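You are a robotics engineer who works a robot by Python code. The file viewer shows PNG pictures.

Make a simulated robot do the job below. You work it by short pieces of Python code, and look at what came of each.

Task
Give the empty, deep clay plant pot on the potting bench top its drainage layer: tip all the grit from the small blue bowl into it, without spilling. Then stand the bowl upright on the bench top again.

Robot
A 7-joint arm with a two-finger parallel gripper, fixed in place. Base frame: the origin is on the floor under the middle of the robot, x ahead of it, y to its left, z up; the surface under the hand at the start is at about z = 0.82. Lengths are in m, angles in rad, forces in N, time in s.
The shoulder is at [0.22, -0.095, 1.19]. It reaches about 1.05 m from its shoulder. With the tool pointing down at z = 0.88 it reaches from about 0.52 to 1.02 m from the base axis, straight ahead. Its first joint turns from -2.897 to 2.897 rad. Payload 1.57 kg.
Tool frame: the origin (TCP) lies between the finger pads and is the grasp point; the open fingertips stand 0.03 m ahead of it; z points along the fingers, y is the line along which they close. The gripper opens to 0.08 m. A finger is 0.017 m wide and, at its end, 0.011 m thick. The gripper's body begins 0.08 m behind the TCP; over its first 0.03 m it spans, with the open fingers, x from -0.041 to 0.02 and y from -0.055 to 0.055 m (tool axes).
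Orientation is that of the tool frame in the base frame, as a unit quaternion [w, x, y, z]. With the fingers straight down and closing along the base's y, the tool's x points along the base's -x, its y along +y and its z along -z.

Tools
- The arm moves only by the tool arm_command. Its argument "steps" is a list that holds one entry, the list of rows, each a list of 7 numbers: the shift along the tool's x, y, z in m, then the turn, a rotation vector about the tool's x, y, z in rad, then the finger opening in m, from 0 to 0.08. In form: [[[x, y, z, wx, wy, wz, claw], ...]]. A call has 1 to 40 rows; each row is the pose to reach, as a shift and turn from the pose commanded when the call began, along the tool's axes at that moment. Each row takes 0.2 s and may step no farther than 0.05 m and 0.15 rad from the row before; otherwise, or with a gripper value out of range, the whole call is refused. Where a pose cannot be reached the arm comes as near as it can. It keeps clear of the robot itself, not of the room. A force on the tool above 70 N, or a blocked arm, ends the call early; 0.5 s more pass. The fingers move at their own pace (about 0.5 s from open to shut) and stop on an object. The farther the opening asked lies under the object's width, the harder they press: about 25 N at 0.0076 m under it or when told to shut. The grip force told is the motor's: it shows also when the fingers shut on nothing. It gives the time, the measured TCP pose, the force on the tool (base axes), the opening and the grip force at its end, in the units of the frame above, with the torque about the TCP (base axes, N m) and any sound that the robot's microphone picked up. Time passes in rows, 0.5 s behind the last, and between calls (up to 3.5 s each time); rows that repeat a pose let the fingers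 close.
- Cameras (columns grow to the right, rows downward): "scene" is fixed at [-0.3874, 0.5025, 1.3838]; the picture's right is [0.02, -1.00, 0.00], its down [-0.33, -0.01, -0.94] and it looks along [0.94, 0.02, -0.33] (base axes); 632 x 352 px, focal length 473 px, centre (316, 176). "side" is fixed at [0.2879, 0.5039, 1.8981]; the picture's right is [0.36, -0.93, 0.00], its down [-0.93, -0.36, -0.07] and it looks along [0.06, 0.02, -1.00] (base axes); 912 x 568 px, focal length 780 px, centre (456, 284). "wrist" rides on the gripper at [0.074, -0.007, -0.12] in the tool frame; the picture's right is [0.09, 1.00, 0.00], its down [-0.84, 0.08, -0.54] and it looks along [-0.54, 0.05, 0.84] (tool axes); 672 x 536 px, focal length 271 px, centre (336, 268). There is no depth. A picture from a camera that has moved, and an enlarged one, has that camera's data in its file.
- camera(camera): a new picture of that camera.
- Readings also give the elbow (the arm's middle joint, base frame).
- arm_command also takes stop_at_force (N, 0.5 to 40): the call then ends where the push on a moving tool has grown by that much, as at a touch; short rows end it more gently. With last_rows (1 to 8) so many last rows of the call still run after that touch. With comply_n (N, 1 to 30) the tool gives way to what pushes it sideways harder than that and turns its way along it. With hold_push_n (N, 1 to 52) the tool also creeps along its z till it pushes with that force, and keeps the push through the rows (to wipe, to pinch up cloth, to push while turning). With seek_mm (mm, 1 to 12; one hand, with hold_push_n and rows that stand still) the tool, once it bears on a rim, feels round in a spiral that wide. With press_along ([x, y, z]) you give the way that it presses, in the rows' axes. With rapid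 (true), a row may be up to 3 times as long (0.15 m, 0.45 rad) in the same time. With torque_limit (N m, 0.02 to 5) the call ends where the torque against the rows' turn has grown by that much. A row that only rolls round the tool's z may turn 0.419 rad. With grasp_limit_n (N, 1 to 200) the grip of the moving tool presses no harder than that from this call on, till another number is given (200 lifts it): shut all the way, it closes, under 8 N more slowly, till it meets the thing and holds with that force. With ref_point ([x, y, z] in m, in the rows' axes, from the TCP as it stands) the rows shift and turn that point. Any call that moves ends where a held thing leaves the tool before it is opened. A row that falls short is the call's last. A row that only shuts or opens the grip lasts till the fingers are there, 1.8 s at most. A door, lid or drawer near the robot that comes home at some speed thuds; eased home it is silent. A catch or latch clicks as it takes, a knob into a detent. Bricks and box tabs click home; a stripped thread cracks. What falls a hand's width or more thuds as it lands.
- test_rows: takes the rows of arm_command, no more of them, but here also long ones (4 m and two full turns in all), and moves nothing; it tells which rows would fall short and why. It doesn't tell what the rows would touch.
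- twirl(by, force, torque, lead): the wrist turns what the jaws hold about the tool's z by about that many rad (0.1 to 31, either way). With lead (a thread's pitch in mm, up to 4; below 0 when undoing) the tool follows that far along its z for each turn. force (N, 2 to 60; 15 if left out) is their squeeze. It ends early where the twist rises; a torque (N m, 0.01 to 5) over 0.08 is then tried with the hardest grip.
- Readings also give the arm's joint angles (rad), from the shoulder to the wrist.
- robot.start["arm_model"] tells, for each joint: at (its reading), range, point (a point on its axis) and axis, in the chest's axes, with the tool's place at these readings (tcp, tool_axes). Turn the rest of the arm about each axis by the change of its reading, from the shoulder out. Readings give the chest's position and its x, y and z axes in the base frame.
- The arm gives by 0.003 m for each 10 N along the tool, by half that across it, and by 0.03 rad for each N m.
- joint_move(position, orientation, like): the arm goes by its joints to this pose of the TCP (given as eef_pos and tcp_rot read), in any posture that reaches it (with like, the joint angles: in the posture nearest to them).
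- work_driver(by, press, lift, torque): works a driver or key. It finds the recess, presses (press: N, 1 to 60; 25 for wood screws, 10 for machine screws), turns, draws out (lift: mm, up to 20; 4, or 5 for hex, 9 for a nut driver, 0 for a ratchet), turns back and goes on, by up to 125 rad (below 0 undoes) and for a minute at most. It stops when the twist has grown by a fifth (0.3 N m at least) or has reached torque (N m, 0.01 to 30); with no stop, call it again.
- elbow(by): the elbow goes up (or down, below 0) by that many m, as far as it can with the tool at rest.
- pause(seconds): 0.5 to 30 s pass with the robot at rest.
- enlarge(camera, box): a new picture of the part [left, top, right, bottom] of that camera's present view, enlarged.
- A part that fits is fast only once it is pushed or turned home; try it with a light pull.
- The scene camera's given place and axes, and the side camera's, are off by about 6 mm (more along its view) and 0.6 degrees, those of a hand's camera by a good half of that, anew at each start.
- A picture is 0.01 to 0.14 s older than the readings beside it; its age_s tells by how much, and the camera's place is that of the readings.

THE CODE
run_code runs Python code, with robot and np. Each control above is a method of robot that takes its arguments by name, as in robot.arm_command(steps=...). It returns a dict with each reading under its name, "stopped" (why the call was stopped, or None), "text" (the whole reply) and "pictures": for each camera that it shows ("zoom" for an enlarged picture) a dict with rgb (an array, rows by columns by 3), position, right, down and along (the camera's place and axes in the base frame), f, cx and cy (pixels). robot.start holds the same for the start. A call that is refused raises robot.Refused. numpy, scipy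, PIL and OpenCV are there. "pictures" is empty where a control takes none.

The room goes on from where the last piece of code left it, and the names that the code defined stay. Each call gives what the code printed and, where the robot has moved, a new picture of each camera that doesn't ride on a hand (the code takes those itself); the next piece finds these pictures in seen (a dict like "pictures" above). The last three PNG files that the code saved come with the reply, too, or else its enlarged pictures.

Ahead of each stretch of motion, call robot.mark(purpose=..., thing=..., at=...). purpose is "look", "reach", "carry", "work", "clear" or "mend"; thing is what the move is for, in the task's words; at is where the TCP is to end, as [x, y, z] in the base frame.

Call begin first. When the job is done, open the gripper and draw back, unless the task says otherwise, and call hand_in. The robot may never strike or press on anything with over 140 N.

Request:
begin()

```text
The code runs in /workdir/runs/start0.
time: 0.0
eef_pos: [0.4241, 0.2635, 1.3226]
tcp_rot: [-0.001, 0.0, 1.0, 0.0]
contact_force: [0.5, -0.3, 0.2]
ft_torque: [-0.02, -0.01, 0.02]
width: 0.0803
finger_force: 0.0
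joint angles: [-1.054, -0.019, 0.002, 1.892, -0.438, 1.506, 0.616]
elbow: [0.2342, -0.0661, 1.6246]
chest position: [0.2212, -0.0007, 1.1891]
chest axes: [[1.0, 0.0, -0.0007], [0.0, 1.0, 0.0], [0.0007, 0.0, 1.0]]
at 0 s; pictures: scene, side
```

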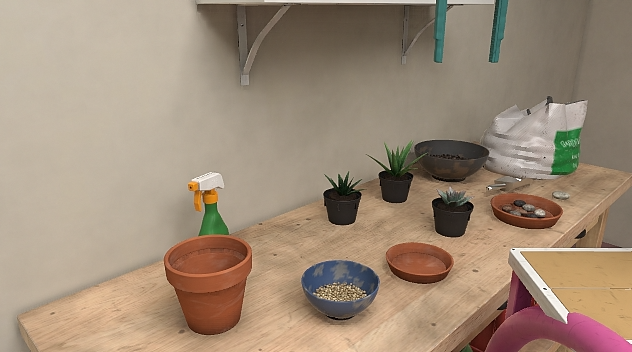

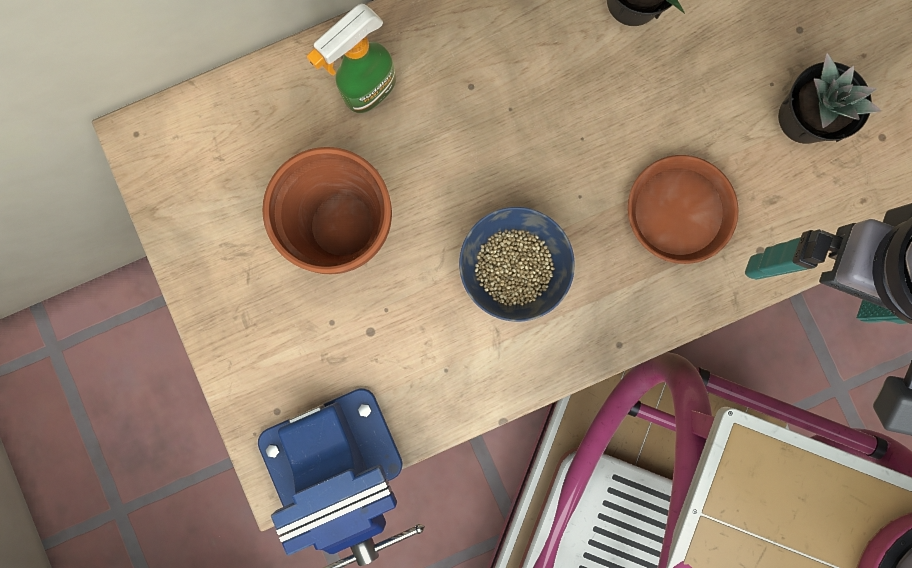

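```python
import numpy as np, json
from PIL import Image
s=robot.start
for k,v in s.items():
    if k not in('pictures',): print(k,v)
for k,p in s['pictures'].items():
    print(k,{a:b for a,b in p.items() if a!='rgb'})
z1=robot.enlarge(camera='side',box=[440,190,600,340])
z2=robot.enlarge(camera='scene',box=[280,240,400,335])
z3=robot.enlarge(camera='scene',box=[145,220,275,345])
for z in (z1,z2,z3):
    print({a:b for a,b in z['pictures']['zoom'].items() if a!='rgb'}, z['pictures']['zoom']['rgb'].shape)
```

```text
stopped None
text time: 0.0
eef_pos: [0.4241, 0.2635, 1.3226]
tcp_rot: [-0.001, 0.0, 1.0, 0.0]
contact_force: [0.5, -0.3, 0.2]
ft_torque: [-0.02, -0.01, 0.02]
width: 0.0803
finger_force: 0.0
joint angles: [-1.054, -0.019, 0.002, 1.892, -0.438, 1.506, 0.616]
elbow: [0.2342, -0.0661, 1.6246]
chest position: [0.2212, -0.0007, 1.1891]
chest axes: [[1.0, 0.0, -0.0007], [0.0, 1.0, 0.0], [0.0007, 0.0, 1.0]]
time 0.0
eef_pos [0.4241, 0.2635, 1.3226]
tcp_rot [-0.001, 0.0, 1.0, 0.0]
contact_force [0.5, -0.3, 0.2]
ft_torque [-0.02, -0.01, 0.02]
width 0.0803
finger_force 0.0
joint angles [-1.054, -0.019, 0.002, 1.892, -0.438, 1.506, 0.616]
elbow [0.2342, -0.0661, 1.6246]
chest position [0.2212, -0.0007, 1.1891]
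chest axes [[1.0, 0.0, -0.0007], [0.0, 1.0, 0.0], [0.0007, 0.0, 1.0]]
arm_model {'at': [-1.05418, -0.01885, 0.00122, 1.89194, -0.43825, 1.50709, 0.61628], 'range': [[-2.86234, 2.86234], [-1.46608, 2.05949], [-2.56563, 2.56563], [0.03491, 2.56563], [-2.86234, 2.86234], [-2.86234, 2.86234], [-3.00197, 3.00197]], 'point': [[-0.0007, -0.095, -0.1494], [-0.0008, -0.095, 0.0006], [-0.0022, -0.0971, 0.131], [0.0148, -0.0668, 0.4359], [0.0788, 0.0462, 0.438], [0.2021, 0.2638, 0.36], [0.2022, 0.2639, 0.29]], 'axis': [[0.0007, 0.0, -1.0], [-0.8695, 0.494, -0.0006], [-0.01, -0.0164, 0.9998], [-0.8701, 0.4929, -0.0007], [0.4708, 0.8306, -0.2974], [-0.5004, 0.7067, -0.5001], [0.0004, 0.0004, -1.0]], 'slides': [False, False, False, False, False, False, False], 'tcp': [0.2022, 0.2639, 0.135], 'tool_axes': [[-1.0, -0.0001, -0.0004], [-0.0001, 1.0, 0.0004], [0.0004, 0.0004, -1.0]]}
scene {'position': array([-0.3874,  0.5025,  1.3838]), 'right': array([ 0.0177, -0.9998,  0.    ]), 'down': array([-0.3279, -0.0058, -0.9447]), 'along': array([ 0.9446,  0.0167, -0.3279]), 'f': 473.0, 'cx': 316.0, 'cy': 176.0, 'age_s': 0.031}
wrist {'position': array([0.3503, 0.2558, 1.4441]), 'right': array([-0.0929,  0.9956,  0.0015]), 'down': array([0.8385, 0.0774, 0.5394]), 'along': array([ 0.5369,  0.0514, -0.8421]), 'f': 270.9, 'cx': 336.0, 'cy': 268.0, 'age_s': 0.033}
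side {'position': array([0.2879, 0.5039, 1.8981]), 'right': array([ 0.362 , -0.9322,  0.    ]), 'down': array([-0.93  , -0.3611, -0.0681]), 'along': array([ 0.0635,  0.0246, -0.9977]), 'f': 780.3, 'cx': 456.0, 'cy': 284.0, 'age_s': 0.042}
{'position': array([0.2879, 0.5039, 1.8981]), 'right': array([ 0.362 , -0.9322,  0.    ]), 'down': array([-0.93  , -0.3611, -0.0681]), 'along': array([ 0.0635,  0.0246, -0.9977]), 'f': 2954.7, 'cx': 213.7, 'cy': 355.9, 'age_s': 0.042} (568, 912, 3)
{'position': array([-0.3874,  0.5025,  1.3838]), 'right': array([ 0.0177, -0.9998,  0.    ]), 'down': array([-0.3279, -0.0058, -0.9447]), 'along': array([ 0.9446,  0.0167, -0.3279]), 'f': 1752.6, 'cx': 227.1, 'cy': -237.1, 'age_s': 0.031} (352, 632, 3)
{'position': array([-0.3874,  0.5025,  1.3838]), 'right': array([ 0.0177, -0.9998,  0.    ]), 'down': array([-0.3279, -0.0058, -0.9447]), 'along': array([ 0.9446,  0.0167, -0.3279]), 'f': 1331.9, 'cx': 614.5, 'cy': -123.9, 'age_s': 0.031} (352, 632, 3)
at 0 s; pictures: 002_zoom.png, 003_zoom.png, 004_zoom.png
```

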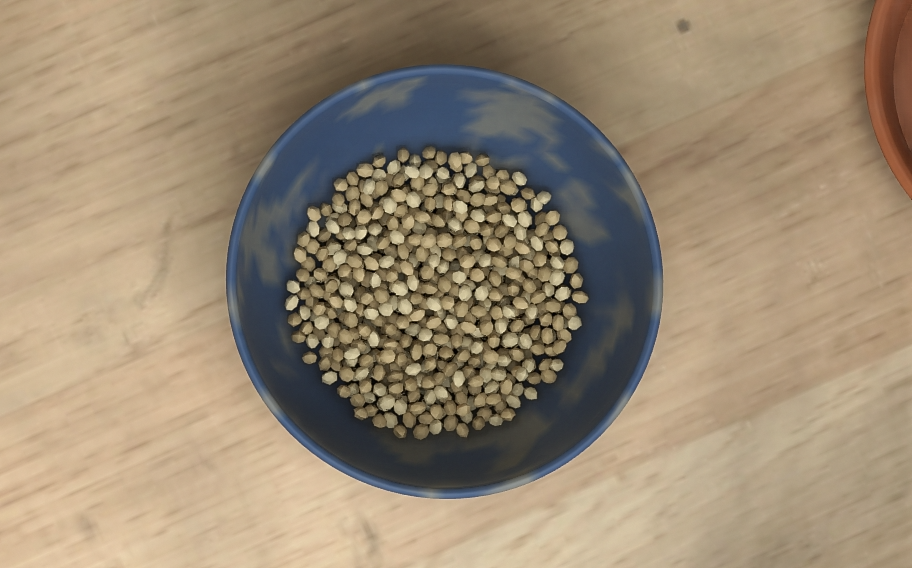

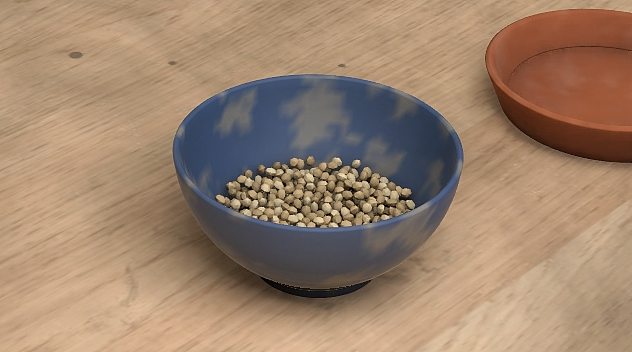

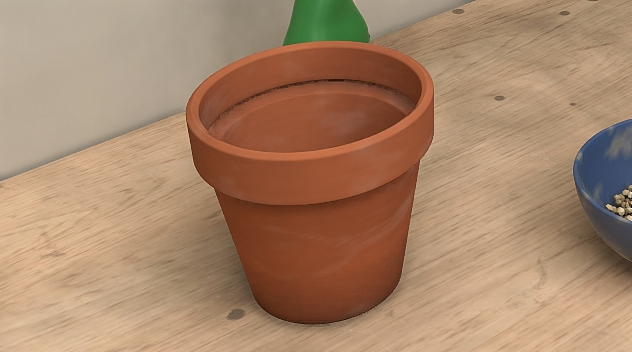

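```python
w0=robot.camera(camera='wrist')['pictures']['wrist']
Image.fromarray(w0['rgb']).save('w0.png')
z4=robot.enlarge(camera='side',box=[245,130,410,290])
Image.fromarray(z4['pictures']['zoom']['rgb']).save('z4.png')
z5=robot.enlarge(camera='side',box=[700,160,912,440])
Image.fromarray(z5['pictures']['zoom']['rgb']).save('z5.png')
```

```text
at 0 s; pictures: w0.png, z4.png, z5.png
```

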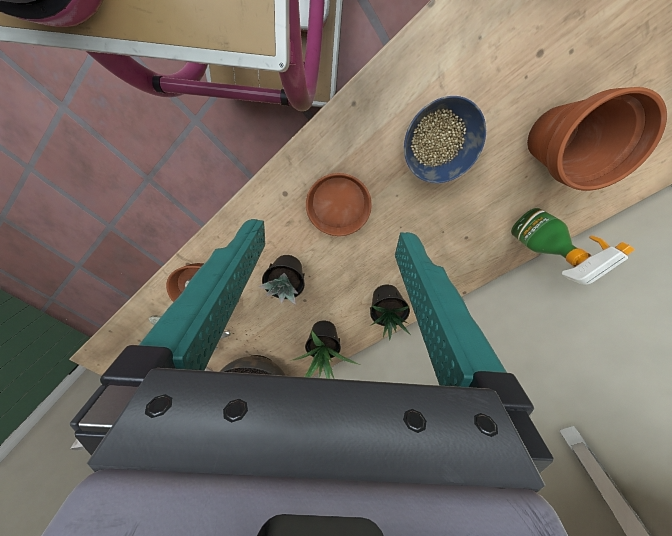

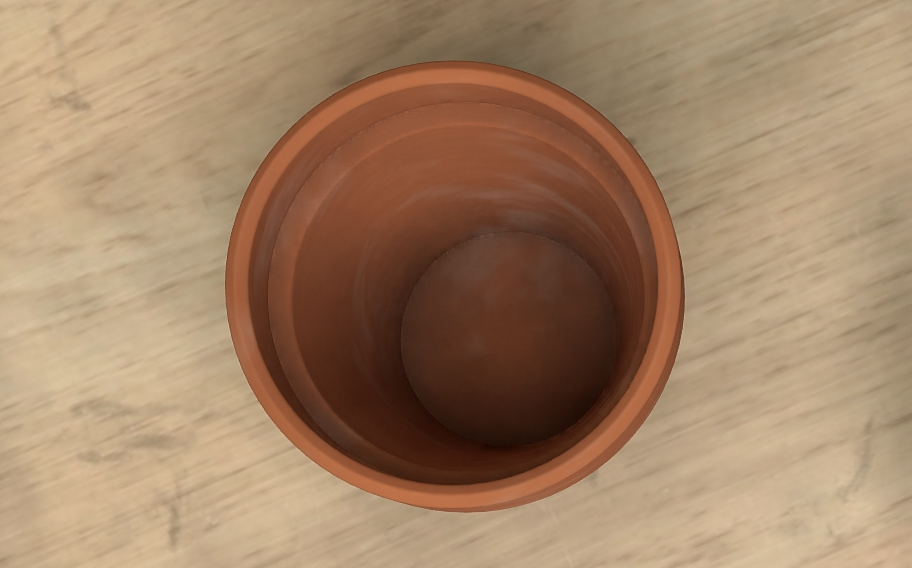

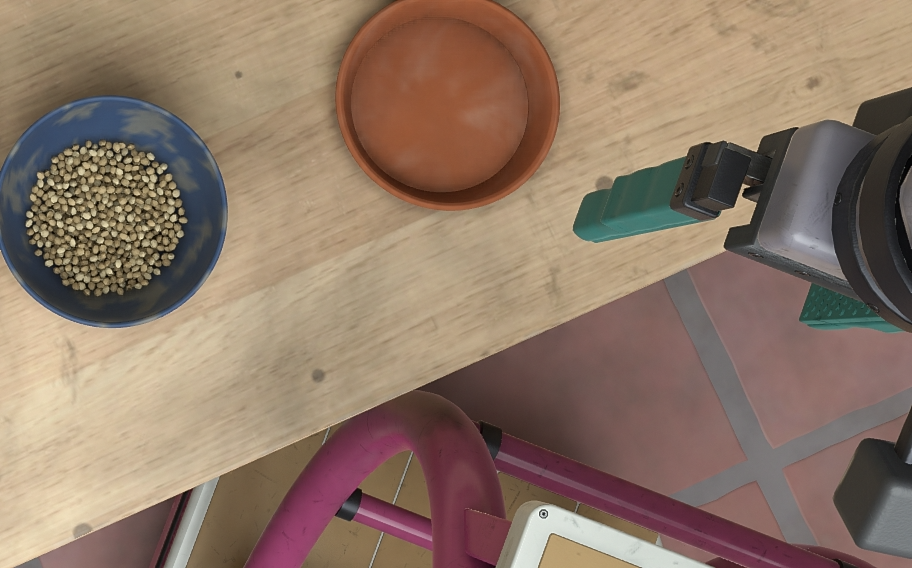

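```python
z6=robot.enlarge(camera='wrist',box=[390,85,500,195])
z7=robot.enlarge(camera='wrist',box=[520,75,672,200])
Z=[None]+[z['pictures']['zoom'] for z in (z1,z2,z3,z4,z5,z6,z7)]
Image.fromarray(Z[6]['rgb']).save('z6.png')
Image.fromarray(Z[7]['rgb']).save('z7.png')
def proj(c,P):
    P=np.atleast_2d(P)-c['position']
    d=P@c['along']
    return np.stack([c['cx']+c['f']*(P@c['right'])/d, c['cy']+c['f']*(P@c['down'])/d],1)
def ray(c,u,v):
    d=c['along']+c['right']*(u-c['cx'])/c['f']+c['down']*(v-c['cy'])/c['f']
    return d/np.linalg.norm(d)
def atz(c,u,v,z):
    d=ray(c,u,v); return c['position']+d*(z-c['position'][2])/d[2]
def tri(obs):
    A=np.zeros((3,3));b=np.zeros(3)
    for c,u,v in obs:
        d=ray(c,u,v);M=np.eye(3)-np.outer(d,d);A+=M;b+=M@c['position']
    P=np.linalg.solve(A,b)
    return P,[np.linalg.norm(np.cross(P-c['position'],ray(c,u,v))) for c,u,v in obs]
print(tri([(Z[1],445,282),(Z[2],319,152)]))
print(tri([(Z[4],453,283),(Z[3],311,99)]))
```

```text
(array([0.40367808, 0.4666437 , 0.89652331]), [np.float64(0.0023058239485429957), np.float64(0.0023058239485429263)])
(array([0.37396889, 0.70830687, 0.96564582]), [np.float64(0.003517910200804014), np.float64(0.0035179102008036883)])
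at 0 s; pictures: z6.png, z7.png
```

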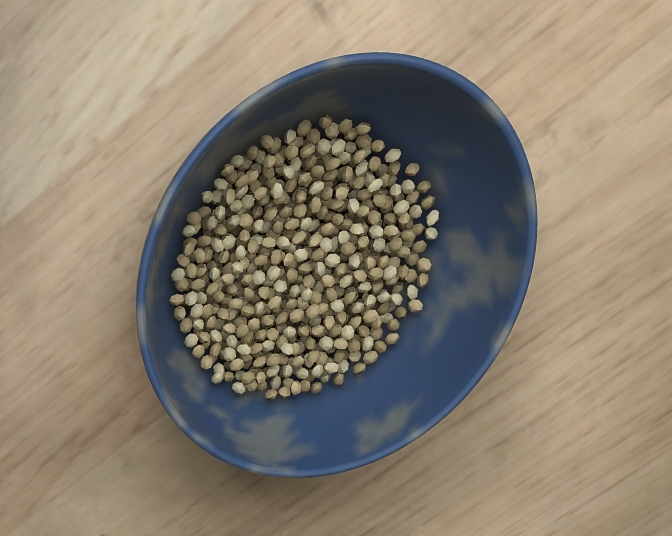

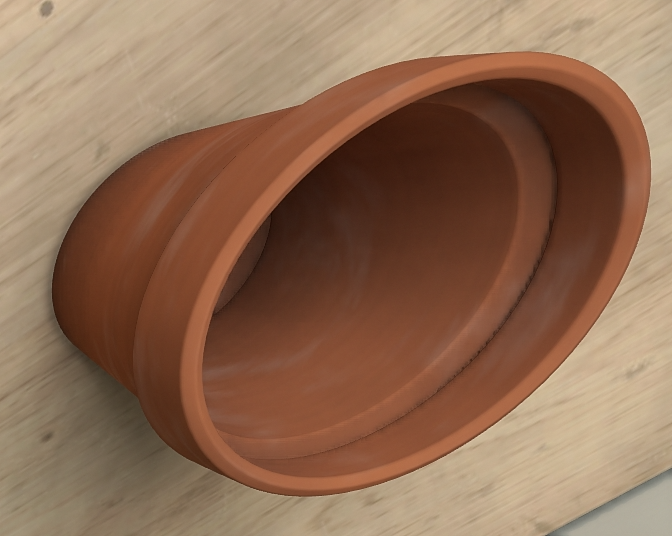

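```python
from scipy.optimize import least_squares
from scipy.spatial.transform import Rotation as Rot
import cv2
bowl_pts={1:[(440,66),(227,285),(663,280),(445,498),(290,130),(598,130),(600,433),(293,436)],
 2:[(318,74),(173,148),(464,157),(320,231),(230,88),(410,94),(215,207),(425,207)],
 6:[(375,52),(537,215),(300,477),(137,305),(215,126),(490,98),(468,393),(180,430)]}
pot_pts={4:[(450,61),(226,285),(680,283),(453,507),(293,124),(613,126),(294,442)],
 3:[(325,41),(187,113),(434,88),(290,160),(240,60),(400,54),(385,134),(215,147)],
 7:[(530,52),(650,165),(305,496),(181,385),(560,368),(430,465),(300,160),(400,85)]}
def circ(c,r,n=360):
    t=np.linspace(0,2*np.pi,n,endpoint=False)
    return np.stack([c[0]+r*np.cos(t),c[1]+r*np.sin(t),np.full(n,c[2])],1)
def res(p,pts,cams):
    out=[]
    for k,L in pts.items():
        for u,v in L:
            Q=atz(cams[k],u,v,p[2])
            out.append(np.hypot(Q[0]-p[0],Q[1]-p[1])-p[3])
    return np.array(out)
for name,pts,p0 in (('bowl',bowl_pts,[.4,.467,.896,.074]),('pot',pot_pts,[.374,.708,.965,.077])):
    r=least_squares(res,p0,args=(pts,Z)); print(name,r.x.round(4),np.abs(r.fun).max())
    ks=list(pts)
    for i in range(3):
        sub={k:pts[k] for k in ks if k!=ks[i]}
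        rr=least_squares(res,p0,args=(sub,Z)); print('  without',ks[i],rr.x.round(4),np.abs(rr.fun).max().round(4))
    for k in ks:
        f=lambda q: res([q[0],q[1],r.x[2],q[2]],{k:pts[k]},Z)
        rr=least_squares(f,[p0[0],p0[1],p0[3]]); print('  only',k,rr.x.round(4),np.abs(rr.fun).max().round(4))
```

```text
bowl [0.4056 0.4658 0.8982 0.0743] 0.004358293888097026
  without 1 [0.4077 0.4668 0.8969 0.0748] 0.0039
  without 2 [0.4056 0.4645 0.8942 0.0741] 0.0014
  without 6 [0.4035 0.4673 0.8999 0.0744] 0.0036
  only 1 [0.4038 0.4646 0.0738] 0.0004
  only 2 [0.4063 0.4699 0.0754] 0.001
  only 6 [0.4064 0.4631 0.0737] 0.0005
pot [0.3752 0.7072 0.9679 0.0769] 0.006470473584511485
  without 4 [0.3762 0.7088 0.9671 0.0774] 0.0063
  without 3 [0.3753 0.7047 0.9674 0.0768] 0.0018
  without 7 [0.3741 0.7084 0.969  0.0766] 0.0045
  only 4 [0.3745 0.7046 0.0765] 0.0006
  only 3 [0.3758 0.7124 0.0774] 0.0028
  only 7 [0.3761 0.704  0.077 ] 0.0012
at 0 s; pictures: none, as the robot has not moved
```

```python
S=robot.start['pictures']
# knots
print('knot',tri([(S['side'],471,87),(S['wrist'],494,242)]))
print('knot',tri([(S['side'],371,331),(S['wrist'],540,52)]))
print('corner',tri([(S['side'],93,121),(S['scene'],18,315)]))
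print('knot',tri([(Z[1],684,26),(Z[2],342,66)]))
print('knot',tri([(Z[5],318,375),(S['scene'],433,324),(S['wrist'],360,121)]))
print('spray nozzle',tri([(S['side'],311,56),(S['scene'],190,186),(S['wrist'],631,247)]))
print('spray back',tri([(S['side'],372,13),(S['scene'],221,175)]))
print('saucer',tri([(S['side'],683,209),(S['scene'],420,259),(S['wrist'],339,204)]))
for z in (0.82,0.825,0.83):
    print('foot',z,[atz(Z[2],u,v,z).round(4) for u,v in ((262,280),(317,298),(371,282))])
    print('pot foot',z,[atz(Z[3],u,v,z).round(4) for u,v in ((255,300),(315,324),(400,280))])
for z in (0.85,0.855,0.86,0.865):
    print('grit',z,[atz(Z[1],u,v,z).round(4) for u,v in ((430,146),(286,290),(588,297),(435,438))], atz(Z[2],315,158,z).round(4))
for uv in ((259,435),(365,390),(402,470),(285,553),(330,440),(335,515)):
    print('vise',atz(S['side'],*uv,0.83).round(3),atz(S['side'],*uv,0.95).round(3))
im=Z[2]['rgb'].copy()
im=cv2.resize(im,None,fx=2,fy=2,interpolation=cv2.INTER_CUBIC)
def draw(im,c,P,col,sc=1):
    for u,v in proj(c,P):
        if abs(u)<5000 and abs(v)<5000: cv2.circle(im,(int(round(u*sc)),int(round(v*sc))),1,col,-1)
for zz,rr in ((0.898,0.075),(0.88,0.072),(0.86,0.062),(0.845,0.050),(0.832,0.031),(0.824,0.029)):
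    draw(im,Z[2],circ([0.4063,0.4699,zz],rr,90),(255,0,0),2)
Image.fromarray(im).save('o.png')
```

```text
knot (array([0.57692141, 0.5991859 , 0.9529873 ]), [np.float64(0.005100434609564239), np.float64(0.005100434609564411)])
knot (array([0.25300364, 0.61540663, 0.82625913]), [np.float64(0.0007366982918193344), np.float64(0.0007366982918193582)])
corner (array([0.38395926, 1.09142795, 0.8249622 ]), [np.float64(0.004837011292029806), np.float64(0.004837011292029484)])
knot (array([0.51801507, 0.43515748, 0.88473507]), [np.float64(0.01662161977327564), np.float64(0.01662161977327565)])
knot (array([0.37319794, 0.2983924 , 0.82782091]), [np.float64(0.01552804643481984), np.float64(0.005372522636114573), np.float64(0.019937578121030378)])
spray nozzle (array([0.52086904, 0.77307841, 1.04276965]), [np.float64(0.004028402489137366), np.float64(0.005364129093797783), np.float64(0.002437766964830502)])
spray back (array([0.59224416, 0.72606841, 1.04440614]), [np.float64(0.002691671658959979), np.float64(0.002691671658959944)])
saucer (array([0.55633412, 0.2835814 , 0.86037755]), [np.float64(0.0023022486905701443), np.float64(0.002615089474118845), np.float64(0.0027761090770309677)])
foot 0.82 [array([0.4009, 0.4979, 0.82  ]), array([0.3859, 0.4692, 0.82  ]), array([0.4002, 0.4402, 0.82  ])]
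pot foot 0.82 [array([0.362 , 0.7579, 0.82  ]), array([0.3378, 0.7117, 0.82  ]), array([0.3856, 0.664 , 0.82  ])]
foot 0.825 [array([0.3939, 0.498 , 0.825 ]), array([0.3791, 0.4695, 0.825 ]), array([0.3932, 0.4408, 0.825 ])]
pot foot 0.825 [array([0.3553, 0.7556, 0.825 ]), array([0.3313, 0.7099, 0.825 ]), array([0.3787, 0.6625, 0.825 ])]
foot 0.83 [array([0.3869, 0.498 , 0.83  ]), array([0.3722, 0.4698, 0.83  ]), array([0.3862, 0.4413, 0.83  ])]
pot foot 0.83 [array([0.3487, 0.7533, 0.83  ]), array([0.3249, 0.708 , 0.83  ]), array([0.3719, 0.6611, 0.83  ])]
grit 0.85 [array([0.4526, 0.4849, 0.85  ]), array([0.3859, 0.5143, 0.85  ]), array([0.4224, 0.4131, 0.85  ]), array([0.3558, 0.446 , 0.85  ])] [0.4728 0.4682 0.85  ]
grit 0.855 [array([0.4519, 0.485 , 0.855 ]), array([0.3854, 0.5142, 0.855 ]), array([0.4218, 0.4136, 0.855 ]), array([0.3555, 0.4462, 0.855 ])] [0.4647 0.4685 0.855 ]
grit 0.86 [array([0.4511, 0.4851, 0.86  ]), array([0.3849, 0.5142, 0.86  ]), array([0.4212, 0.414 , 0.86  ]), array([0.3552, 0.4465, 0.86  ])] [0.4567 0.4688 0.86  ]
grit 0.865 [array([0.4503, 0.4852, 0.865 ]), array([0.3845, 0.5141, 0.865 ]), array([0.4205, 0.4144, 0.865 ]), array([0.3548, 0.4468, 0.865 ])] [0.4486 0.4692 0.865 ]
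vise [0.068 0.705 0.83 ] [0.093 0.682 0.95 ]
vise [0.176 0.593 0.83 ] [0.189 0.583 0.95 ]
vise [0.095 0.507 0.83 ] [0.117 0.507 0.95 ]
vise [-0.064  0.613  0.83 ] [-0.024  0.601  0.95 ]
vise [0.097 0.613 0.83 ] [0.118 0.6   0.95 ]
vise [0.007 0.569 0.83 ] [0.038 0.562 0.95 ]
at 0 s; pictures: o.png
```

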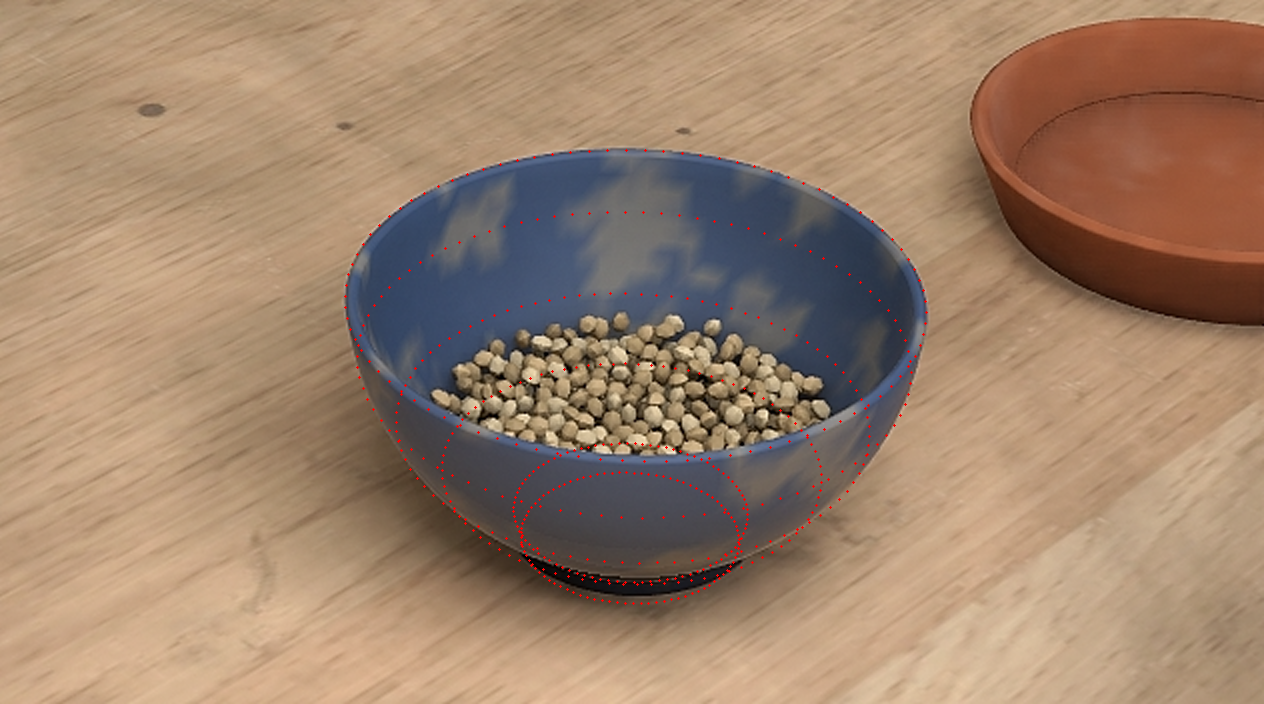

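```python
z8=robot.enlarge(camera='scene',box=[295,255,388,325])['pictures']['zoom']
im=z8['rgb'].astype(int)
m=((im[...,0]-im[...,2])<22).astype(np.uint8)
m=cv2.morphologyEx(m,cv2.MORPH_OPEN,np.ones((3,3),np.uint8))
cs,_=cv2.findContours(m,cv2.RETR_EXTERNAL,cv2.CHAIN_APPROX_NONE)
c=max(cs,key=cv2.contourArea)
M=np.zeros_like(m);cv2.drawContours(M,[c],-1,1,-1)
o=z8['rgb'].copy();cv2.drawContours(o,[c],-1,(255,0,0),1)
Image.fromarray(cv2.resize(o,None,fx=2,fy=2)).save('o.png')
cc=[0.4063,0.4699]
for zz in np.arange(0.898,0.82,-0.004):
    out=[]
    for side in (1,-1):
        best=0
        for rr in np.arange(0.01,0.085,0.0002):
            P=circ([cc[0],cc[1],zz],rr,180); P=P[side*(P[:,1]-cc[1])>0.3*rr]
            uv=np.round(proj(z8,P)).astype(int)
            ok=(uv[:,0]>=0)&(uv[:,0]<632)&(uv[:,1]>=0)&(uv[:,1]<352)
            if ok.all() and M[uv[:,1],uv[:,0]].all(): best=rr
            else: break
        out.append(round(best,4))
    print(round(zz,3),out)
```

```text
0.898 [np.float64(0.0746), np.float64(0.0746)]
0.894 [np.float64(0.074), np.float64(0.0744)]
0.89 [np.float64(0.0712), np.float64(0.0736)]
0.886 [np.float64(0.0696), np.float64(0.0718)]
0.882 [np.float64(0.068), np.float64(0.0692)]
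0.878 [np.float64(0.0672), np.float64(0.065)]
0.874 [np.float64(0.0664), np.float64(0.0614)]
0.87 [np.float64(0.066), np.float64(0.0574)]
0.866 [np.float64(0.0628), np.float64(0.0544)]
0.862 [np.float64(0.0588), np.float64(0.052)]
0.858 [np.float64(0.0552), np.float64(0.05)]
0.854 [np.float64(0.052), np.float64(0.0486)]
0.85 [np.float64(0.0488), np.float64(0.0446)]
0.846 [np.float64(0.0434), np.float64(0.0392)]
0.842 [np.float64(0.0382), np.float64(0.0334)]
0.838 [np.float64(0.0326), np.float64(0.0278)]
0.834 [np.float64(0.0274), np.float64(0.0228)]
0.83 [np.float64(0.022), np.float64(0.018)]
0.826 [np.float64(0.016), np.float64(0.0134)]
0.822 [np.float64(0.0102), 0]
at 0 s; pictures: o.png
```

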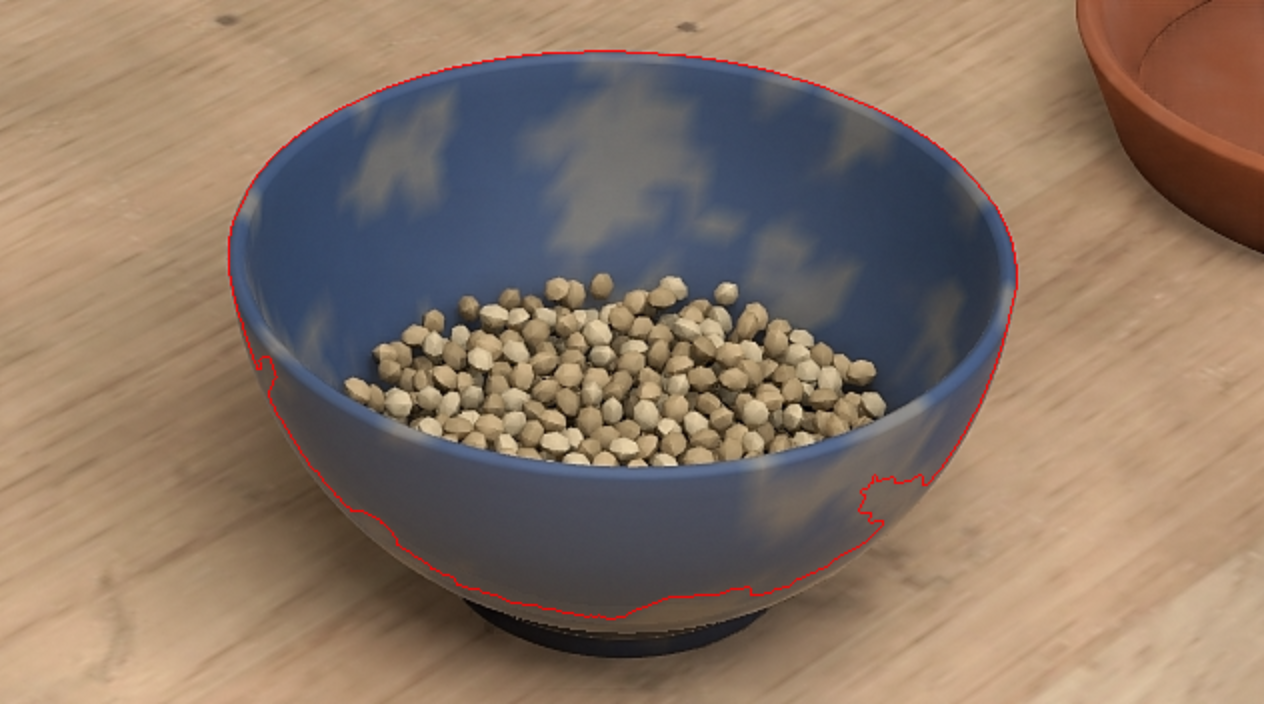

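```python
from scipy.interpolate import splprep,splev
pl=np.array([(228,258),(232,295),(243,340),(260,385),(285,430),(315,475),(350,515),(400,558),(450,592),(500,614),(560,630),(620,635),(690,628),(760,607),(820,578),(880,535),(925,487),(965,430),(990,380),(1005,335),(1017,275)],float)
tck,_=splprep(pl.T,s=15);q=np.array(splev(np.linspace(0,1,300),tck)).T
poly=np.vstack([q,[(1030,0),(215,0)]]).astype(np.float32)
o=cv2.resize(z8['rgb'],None,fx=2,fy=2);cv2.polylines(o,[q.astype(np.int32)],False,(255,0,0),1);Image.fromarray(o).save('o.png')
for zz in np.arange(0.898,0.83,-0.004):
    out=[]
    for side in (1,-1):
        best=0
        for rr in np.arange(0.02,0.085,0.0002):
            P=circ([cc[0],cc[1],zz],rr,120); P=P[side*(P[:,1]-cc[1])>0.2*rr]
            uv=proj(z8,P)*2
            if all(cv2.pointPolygonTest(poly,(float(u),float(v)),False)>=0 for u,v in uv): best=rr
            else: break
        out.append(round(float(best),4))
    print(round(zz,3),out,round(np.mean(out),4))
AM=robot.start['arm_model'];CH=np.array(robot.start['chest position']);CA=np.array(robot.start['chest axes']).T
q_at=np.array(AM['at']);PT=np.array(AM['point']);AX=np.array(AM['axis']);AX/=np.linalg.norm(AX,axis=1)[:,None];RG=np.array(AM['range'])
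def fk(q):
    R=np.eye(3);t=np.zeros(3);pts=[]
    for i in range(7):
        pts.append(R@PT[i]+t)
        Ri=Rot.from_rotvec(AX[i]*(q[i]-q_at[i])).as_matrix()
        t=t+R@(PT[i]-Ri@PT[i]);R=R@Ri
    p=R@np.array(AM['tcp'])+t;Rt=R@np.array(AM['tool_axes']).T
    return CH+CA@p,CA@Rt,CH+np.array(pts)@CA.T
print(fk(q_at))
```

```text
0.898 [0.0748, 0.075] 0.0749
0.894 [0.0744, 0.0744] 0.0744
0.89 [0.0738, 0.0738] 0.0738
0.886 [0.0728, 0.0728] 0.0728
0.882 [0.0716, 0.0716] 0.0716
0.878 [0.0702, 0.0702] 0.0702
0.874 [0.0686, 0.0686] 0.0686
0.87 [0.0666, 0.0668] 0.0667
0.866 [0.0644, 0.0646] 0.0645
0.862 [0.0618, 0.062] 0.0619
0.858 [0.059, 0.059] 0.059
0.854 [0.0558, 0.0558] 0.0558
0.85 [0.0524, 0.052] 0.0522
0.846 [0.0484, 0.0478] 0.0481
0.842 [0.0436, 0.043] 0.0433
0.838 [0.0382, 0.0378] 0.038
0.834 [0.0326, 0.0324] 0.0325
0.83 [0.0272, 0.027] 0.0271
(array([0.4234945 , 0.2632    , 1.32395846]), array([[-1.00000028e+00, -9.97200000e-05, -3.00000000e-04],
       [-1.00000000e-04,  1.00000000e+00,  4.00000000e-04],
       [ 3.00000000e-04,  4.00070000e-04, -1.00000028e+00]]), array([[ 0.22039542, -0.0957    ,  1.03970049],
       [ 0.22040042, -0.0957    ,  1.18970056],
       [ 0.2190917 , -0.0978    ,  1.32010154],
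       [ 0.23630513, -0.0675    ,  1.62498964],
       [ 0.3003066 ,  0.0455    ,  1.62704484],
       [ 0.423552  ,  0.2631    ,  1.54895853],
       [ 0.423603  ,  0.2632    ,  1.47895846]]))
at 0 s; pictures: o.png
```

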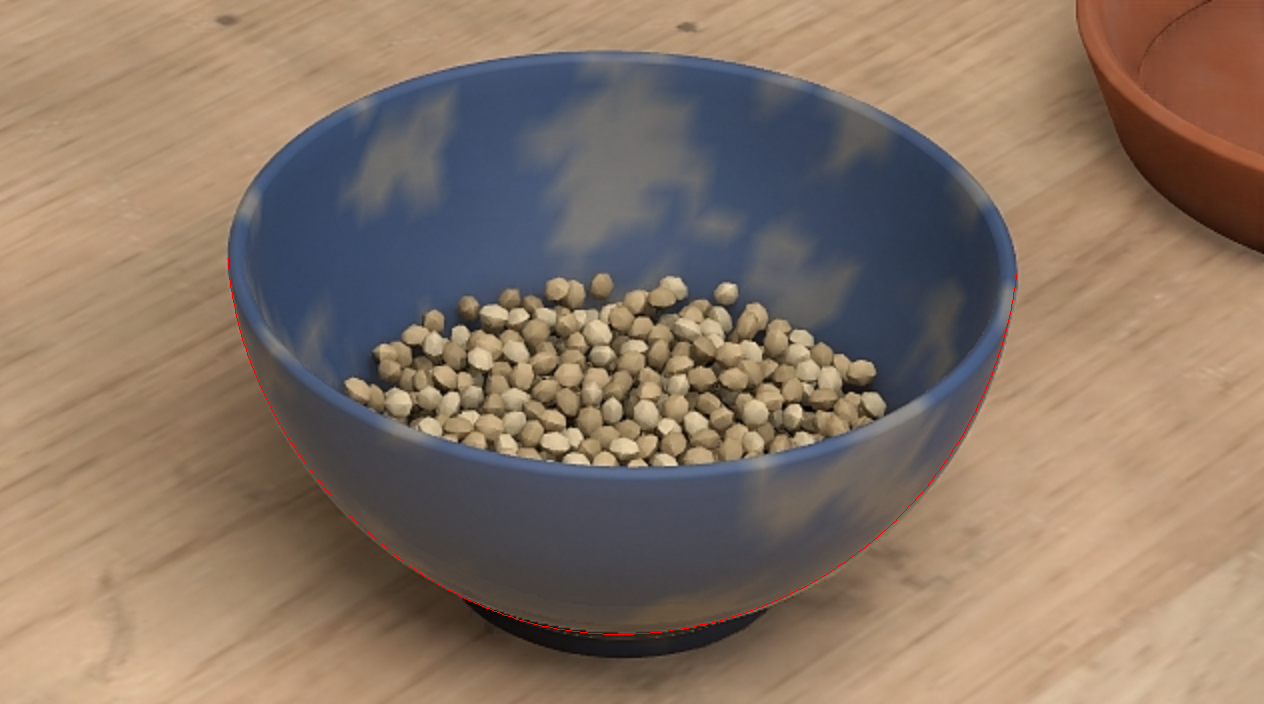

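```python
D=np.deg2rad
BC=np.array([0.405,0.4645,0.897]);BR=0.074
PC=np.array([0.375,0.705,0.9675]);TZ=0.825
ez=np.array([0,0,1.])
def hd(a): return np.array([np.cos(D(a)),np.sin(D(a)),0])
def grasp(ga,lam=17,BC_=None):
    B=BC if BC_ is None else BC_
    g=hd(ga);z=-np.cos(D(lam))*ez-np.sin(D(lam))*g;y=-np.cos(D(lam))*g+np.sin(D(lam))*ez
    R=np.stack([np.cross(y,z),y,z],1)
    return B+g*0.0728-ez*0.0,R
prof=np.array([(0,.0745),(-.008,.0734),(-.016,.0712),(-.024,.0682),(-.032,.0641),(-.04,.0587),(-.048,.052),(-.056,.043),(-.064,.032),(-.072,.031)])
def lip_plan(th):
    # (offset along pour direction, height over pot rim)
    a=np.interp(th,[0,25,50,70,90,110,130],[-0.02,-0.016,-0.014,-0.014,-0.014,-0.014,-0.012])
    h=np.interp(th,[0,25,40,50,60,70,80,90,110,130],[0.09,0.06,0.042,0.032,0.023,0.014,0.007,0.002,0.0,0.002])
    return a,h
def pour_pose(th,pa,ga,yaw=0):
    p0,R0=grasp(ga);p=hd(pa)
    Ry=Rot.from_rotvec(ez*D(yaw)).as_matrix()
    Rb=Rot.from_rotvec(np.cross(ez,p)*D(th)).as_matrix()
    a,h=lip_plan(th);lip=PC+p*a+ez*h
    c=lip-Rb@(p*BR)
    return c+Rb@Ry@(p0-BC),Rb@Ry@R0,c,Rb@Ry
def ik(p,R,q0):
    def f(q):
        pp,RR,_=fk(q)
        return np.r_[(pp-p)*10,Rot.from_matrix(RR@R.T).as_rotvec()*3,0.02*(q-q0)]
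    r=least_squares(f,np.clip(q0,RG[:,0]+1e-3,RG[:,1]-1e-3),bounds=(RG[:,0],RG[:,1]))
    return r.x,np.linalg.norm(r.fun[:6])
np.set_printoptions(precision=3,suppress=True,linewidth=170)
for pa,ga in ((-25,-160),(-35,-170),(-25,-175),(-45,-180),(-15,-150)):
    print('pour',pa,'grip',ga)
    q,e=ik(*grasp(ga),q_at);print(' grasp',q,round(e,3))
    for th in (0,25,50,75,100,125):
        p,R,c,Rb=pour_pose(th,pa,ga);q,e=ik(p,R,q);pts=fk(q)[2]
        print(' ',th,q,round(e,3),'tcp',p,'wr',pts[5],'elb',pts[3],'wa',round(np.degrees(np.arccos(R[:,2]@(pts[5]-pts[4])/np.linalg.norm(pts[5]-pts[4])))))
```

```text
pour -25 grip -160
 grasp [-1.92   0.918 -0.584  1.974  0.582  0.332  2.065] 0.001
  0 [-1.882  1.238 -0.816  0.688  0.065  1.508  2.239] 0.001 tcp [0.221 0.72  1.058] wr [0.16  0.697 1.273] elb [0.12  0.313 1.305] wa 73
  25 [-1.792  1.023 -0.619  1.027  0.454  1.194  2.079] 0.0 tcp [0.236 0.713 1.081] wr [0.26  0.65  1.295] elb [0.158 0.288 1.388] wa 58
  50 [-1.569  0.912 -0.389  1.239  0.854  1.137  1.703] 0.0 tcp [0.267 0.698 1.096] wr [0.37  0.599 1.27 ] elb [0.236 0.271 1.426] wa 56
  75 [-1.309  0.94  -0.179  1.336  1.105  1.357  1.302] 0.0 tcp [0.311 0.678 1.099] wr [0.469 0.553 1.2  ] elb [0.324 0.264 1.414] wa 66
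  100 [-1.074  1.085  0.03   1.315  1.132  1.697  1.021] 0.0 tcp [0.36  0.655 1.092] wr [0.54  0.52  1.101] elb [0.411 0.259 1.357] wa 81
  125 [-0.907  1.314  0.246  1.19   1.027  2.036  0.845] 0.0 tcp [0.407 0.633 1.072] wr [0.571 0.505 0.986] elb [0.478 0.249 1.262] wa 95
pour -35 grip -170
 grasp [-1.976  0.972 -0.658  1.902  0.529  0.464  2.257] 0.001
  0 [-1.721  1.415 -0.957  0.205  0.064  1.853  2.36 ] 0.101 tcp [0.226 0.746 1.058] wr [0.162 0.722 1.272] elb [0.189 0.337 1.234] wa 89
  25 [-1.826  1.124 -0.791  0.895  0.537  1.283  2.243] 0.001 tcp [0.239 0.737 1.081] wr [0.252 0.671 1.295] elb [0.146 0.303 1.352] wa 62
  50 [-1.694  0.951 -0.584  1.245  1.027  1.095  1.824] 0.0 tcp [0.268 0.717 1.096] wr [0.352 0.602 1.27 ] elb [0.197 0.278 1.415] wa 54
  75 [-1.477  0.925 -0.394  1.435  1.382  1.311  1.309] 0.0 tcp [0.307 0.689 1.099] wr [0.441 0.539 1.2  ] elb [0.271 0.271 1.421] wa 64
  100 [-1.236  1.025 -0.18   1.48   1.428  1.713  0.93 ] 0.0 tcp [0.352 0.658 1.092] wr [0.505 0.494 1.101] elb [0.356 0.272 1.381] wa 82
  125 [-1.019  1.224  0.078  1.395  1.269  2.104  0.654] 0.0 tcp [0.394 0.629 1.072] wr [0.534 0.474 0.986] elb [0.439 0.266 1.299] wa 97
pour -25 grip -175
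 grasp [-1.991  0.997 -0.685  1.864  0.499  0.529  2.35 ] 0.001
  0 [-1.733  1.416 -0.966  0.205  0.047  1.897  2.433] 0.09 tcp [0.217 0.738 1.058] wr [0.153 0.721 1.272] elb [0.183 0.337 1.234] wa 90
  25 [-1.787  1.156 -0.789  0.779  0.46   1.469  2.307] 0.0 tcp [0.233 0.731 1.085] wr [0.254 0.685 1.304] elb [0.161 0.31  1.339] wa 71
  50 [-1.641  1.012 -0.591  1.064  0.824  1.365  1.987] 0.0 tcp [0.267 0.715 1.104] wr [0.369 0.631 1.286] elb [0.216 0.291 1.392] wa 66
  75 [-1.41   1.001 -0.384  1.194  1.063  1.537  1.616] 0.0 tcp [0.315 0.693 1.11 ] wr [0.476 0.581 1.221] elb [0.297 0.283 1.392] wa 74
  100 [-1.176  1.115 -0.166  1.188  1.109  1.851  1.323] 0.0 tcp [0.368 0.668 1.103] wr [0.556 0.544 1.122] elb [0.383 0.278 1.345] wa 88
  125 [-0.996  1.325  0.066  1.06   1.024  2.185  1.123] 0.0 tcp [0.42  0.644 1.081] wr [0.595 0.526 1.005] elb [0.453 0.268 1.256] wa 100
pour -45 grip -180
 grasp [-1.999  1.02  -0.705  1.824  0.469  0.593  2.44 ] 0.001
  0 [-1.705  1.418 -0.941  0.2    0.054  1.836  2.527] 0.388 tcp [0.236 0.771 1.058] wr [0.172 0.723 1.269] elb [0.195 0.338 1.232] wa 91
  25 [-1.772  1.188 -0.778  0.721  0.448  1.328  2.498] 0.001 tcp [0.247 0.76  1.081] wr [0.248 0.693 1.295] elb [0.165 0.316 1.325] wa 64
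  50 [-1.704  0.949 -0.556  1.233  1.036  0.93   2.052] 0.0 tcp [0.272 0.736 1.096] wr [0.334 0.607 1.27 ] elb [0.192 0.277 1.415] wa 46
  75 [-1.54   0.897 -0.418  1.507  1.592  1.139  1.356] 0.0 tcp [0.306 0.701 1.099] wr [0.411 0.53  1.2  ] elb [0.248 0.266 1.432] wa 56
  100 [-1.323  0.98  -0.234  1.611  1.681  1.63   0.884] 0.0 tcp [0.344 0.663 1.092] wr [0.467 0.475 1.101] elb [0.323 0.273 1.399] wa 78
  125 [-1.092  1.169  0.026  1.555  1.475  2.111  0.517] 0.0 tcp [0.381 0.627 1.072] wr [0.491 0.45  0.987] elb [0.411 0.274 1.322] wa 98
pour -15 grip -150
 grasp [-1.823  0.861 -0.477  2.037  0.615  0.2    1.875] 0.001
  0 [-1.951  1.107 -0.741  0.979  0.094  1.26   2.116] 0.001 tcp [0.221 0.693 1.058] wr [0.164 0.66  1.273] elb [0.097 0.288 1.357] wa 61
  25 [-1.756  0.952 -0.517  1.131  0.417  1.156  1.892] 0.0 tcp [0.236 0.689 1.081] wr [0.271 0.631 1.295] elb [0.171 0.276 1.413] wa 56
  50 [-1.49   0.909 -0.291  1.216  0.714  1.244  1.563] 0.0 tcp [0.27  0.68  1.096] wr [0.389 0.6   1.27 ] elb [0.262 0.269 1.426] wa 61
  75 [-1.228  0.993 -0.087  1.209  0.865  1.504  1.275] 0.0 tcp [0.317 0.667 1.099] wr [0.494 0.572 1.2  ] elb [0.353 0.267 1.393] wa 73
  100 [-1.023  1.176  0.106  1.107  0.869  1.827  1.09 ] 0.0 tcp [0.369 0.653 1.092] wr [0.57  0.551 1.101] elb [0.434 0.262 1.32 ] wa 87
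  125 [-0.906  1.425  0.291  0.919  0.812  2.151  0.996] 0.0 tcp [0.419 0.64  1.072] wr [0.603 0.542 0.986] elb [0.48  0.254 1.215] wa 99
at 0 s; pictures: none, as the robot has not moved
```

```python
GA,PA=-165,-25
def q2R(q): return Rot.from_quat([q[1],q[2],q[3],q[0]]).as_matrix()
cmd_p=np.array(robot.start['eef_pos']);cmd_R=q2R(robot.start['tcp_rot'])
def mkrows(poses):
    return [[*map(float,cmd_R.T@(p-cmd_p)),*map(float,Rot.from_matrix(cmd_R.T@R).as_rotvec()),float(w)] for p,R,w in poses]
def steps_of(poses):
    pp,RR=cmd_p,cmd_R;a=[];b=[]
    for p,R,w in poses:
        a.append(np.linalg.norm(p-pp));b.append(Rot.from_matrix(RR.T@R).magnitude());pp,RR=p,R
    return round(max(a),4),round(max(b),4)
def go(poses,**kw):
    global cmd_p,cmd_R,last
    last=robot.arm_command(steps=[mkrows(poses)],**kw)
    if last['stopped'] is None: cmd_p,cmd_R=poses[-1][0].copy(),poses[-1][1].copy()
    else: cmd_p,cmd_R=np.array(last['eef_pos']),q2R(last['tcp_rot'])
    print(last['text']);print('stopped',last['stopped'],'err mm',(np.array(last['eef_pos'])-poses[-1][0])*1000,'rot',Rot.from_matrix(q2R(last['tcp_rot'])@poses[-1][1].T).as_rotvec())
    return last
def slerp(R0,R1,s): return R0@Rot.from_rotvec(Rot.from_matrix(R0.T@R1).as_rotvec()*s).as_matrix()
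def ease(t):
    t=np.clip(t,0,1);return t*t*(3-2*t)
def bez(P,s):
    P=[np.array(p,float) for p in P]
    while len(P)>1: P=[a*(1-s)+b*s for a,b in zip(P[:-1],P[1:])]
    return P[0]
gp,gR=grasp(GA);pre=gp-gR[:,2]*0.065
N=18
appr=[(bez([cmd_p,pre-gR[:,2]*0.12,pre],ease(i/N)),slerp(cmd_R,gR,ease(i/N)),0.08 if i<6 else 0.036) for i in range(1,N+1)]
print(gp,pre,steps_of(appr))
route=appr[1::2]+[(gp,gR,0.036),(gp+ez*0.08,gR,0.036),(gp+np.array([-0.04,0.1,0.18]),gR,0.036)]+[(*pour_pose(t,PA,GA)[:2],0.036) for t in range(20,136,10)]
print(robot.test_rows(steps=[mkrows(route)])['text'])
# clearance of bowl to pot rim
def bowl_pts3(c,Rb):
    hs=np.linspace(0,-.072,37);rs=np.interp(-hs,-prof[:,0],prof[:,1])
    P=np.vstack([circ([0,0,h],r,120) for h,r in zip(hs,rs)]+[circ([0,0,-.072],r,40) for r in (0.01,0.02)])
    return c+P@Rb.T
def potclear(P):
    r=np.hypot(*(P[:,:2]-PC[:2]).T)
    dr=np.maximum(np.maximum(0.068-r,r-0.077),0);dz=np.maximum(P[:,2]-PC[2],0)
    return np.hypot(dr,dz).min()
for th in range(0,136,10):
    p,R,c,Rb=pour_pose(th,PA,GA);print(th,c,round(potclear(bowl_pts3(c,Rb)),4),'cam',p+R@[0.074,-0.007,-0.12])
```

```text
[0.335 0.446 0.897] [0.316 0.441 0.959] (np.float64(0.0395), 0.111)
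every row is in reach
0 [0.29  0.745 1.058] 0.018 cam [0.16  0.787 1.17 ]
10 [0.292 0.744 1.058] 0.0146 cam [0.182 0.776 1.193]
20 [0.297 0.741 1.059] 0.0139 cam [0.209 0.764 1.211]
30 [0.303 0.739 1.058] 0.0177 cam [0.24  0.749 1.224]
40 [0.31  0.735 1.057] 0.019 cam [0.275 0.733 1.23 ]
50 [0.319 0.731 1.056] 0.0183 cam [0.311 0.716 1.232]
60 [0.329 0.727 1.055] 0.0181 cam [0.349 0.699 1.228]
70 [0.339 0.722 1.051] 0.0176 cam [0.386 0.681 1.217]
80 [0.351 0.716 1.047] 0.0191 cam [0.423 0.664 1.2  ]
90 [0.362 0.711 1.044] 0.0223 cam [0.457 0.648 1.179]
100 [0.374 0.705 1.041] 0.0258 cam [0.489 0.633 1.155]
110 [0.385 0.7   1.037] 0.0248 cam [0.516 0.621 1.126]
120 [0.397 0.695 1.033] 0.0247 cam [0.539 0.61  1.093]
130 [0.407 0.69  1.026] 0.0239 cam [0.557 0.601 1.057]
at 0 s; pictures: scene, side
```

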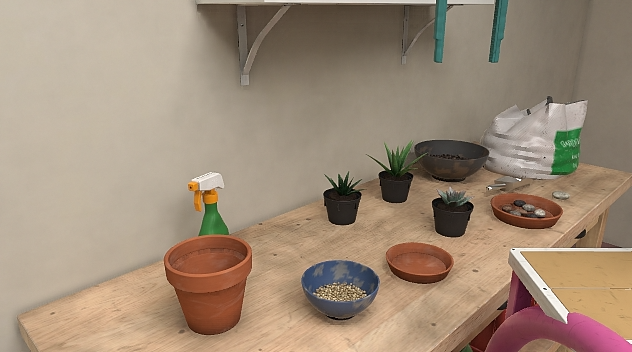

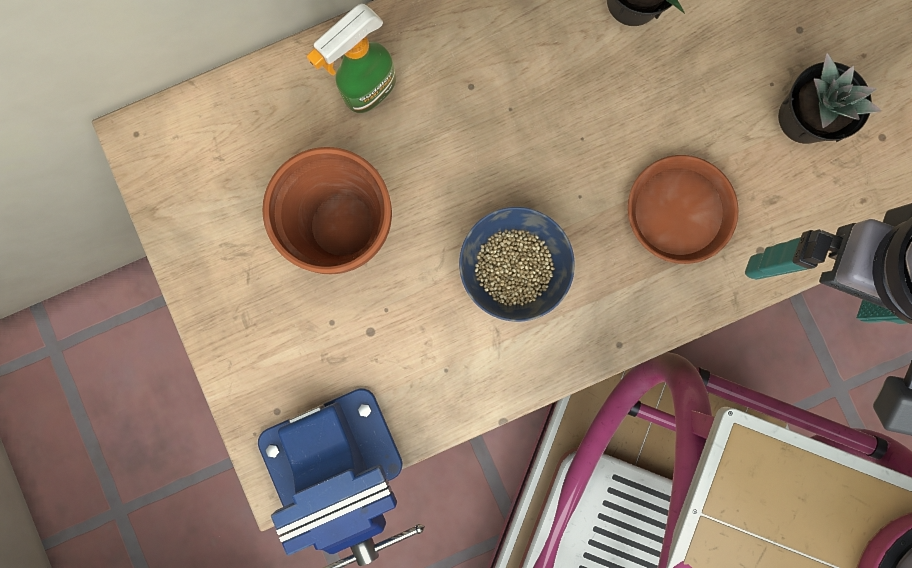

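```python
robot.mark(purpose='reach',thing='small blue bowl',at=[float(v) for v in gp])
go(appr)
w1=robot.camera(camera='wrist')['pictures']['wrist']
o=cv2.resize(w1['rgb'],None,fx=2,fy=2,interpolation=cv2.INTER_CUBIC)
draw(o,w1,circ(BC,BR,120),(255,0,0),2);draw(o,w1,circ(PC,0.077,120),(0,255,0),2)
Image.fromarray(o).save('w1.png')
```

```text
time: 4.7
eef_pos: [0.3158, 0.4415, 0.9607]
tcp_rot: [0.091, 0.601, 0.785, 0.12]
contact_force: [0.2, -0.7, -0.9]
ft_torque: [-0.01, -0.01, -0.03]
width: 0.0359
finger_force: 0.1
joint angles: [-1.841, 0.731, -0.422, 1.983, -0.138, 0.44, 2.751]
elbow: [0.1509, 0.2204, 1.4869]
joints allow a turn about the tool's z of: [0.873, -6.283]
chest position: [0.2208, -0.0005, 1.1887]
chest axes: [[1.0, 0.0, -0.0006], [0.0, 1.0, -0.0007], [0.0006, 0.0007, 1.0]]
stopped None err mm [-0.524  0.761  1.54 ] rot [ 0.003 -0.005  0.002]
at 5 s; pictures: scene, side, w1.png
```

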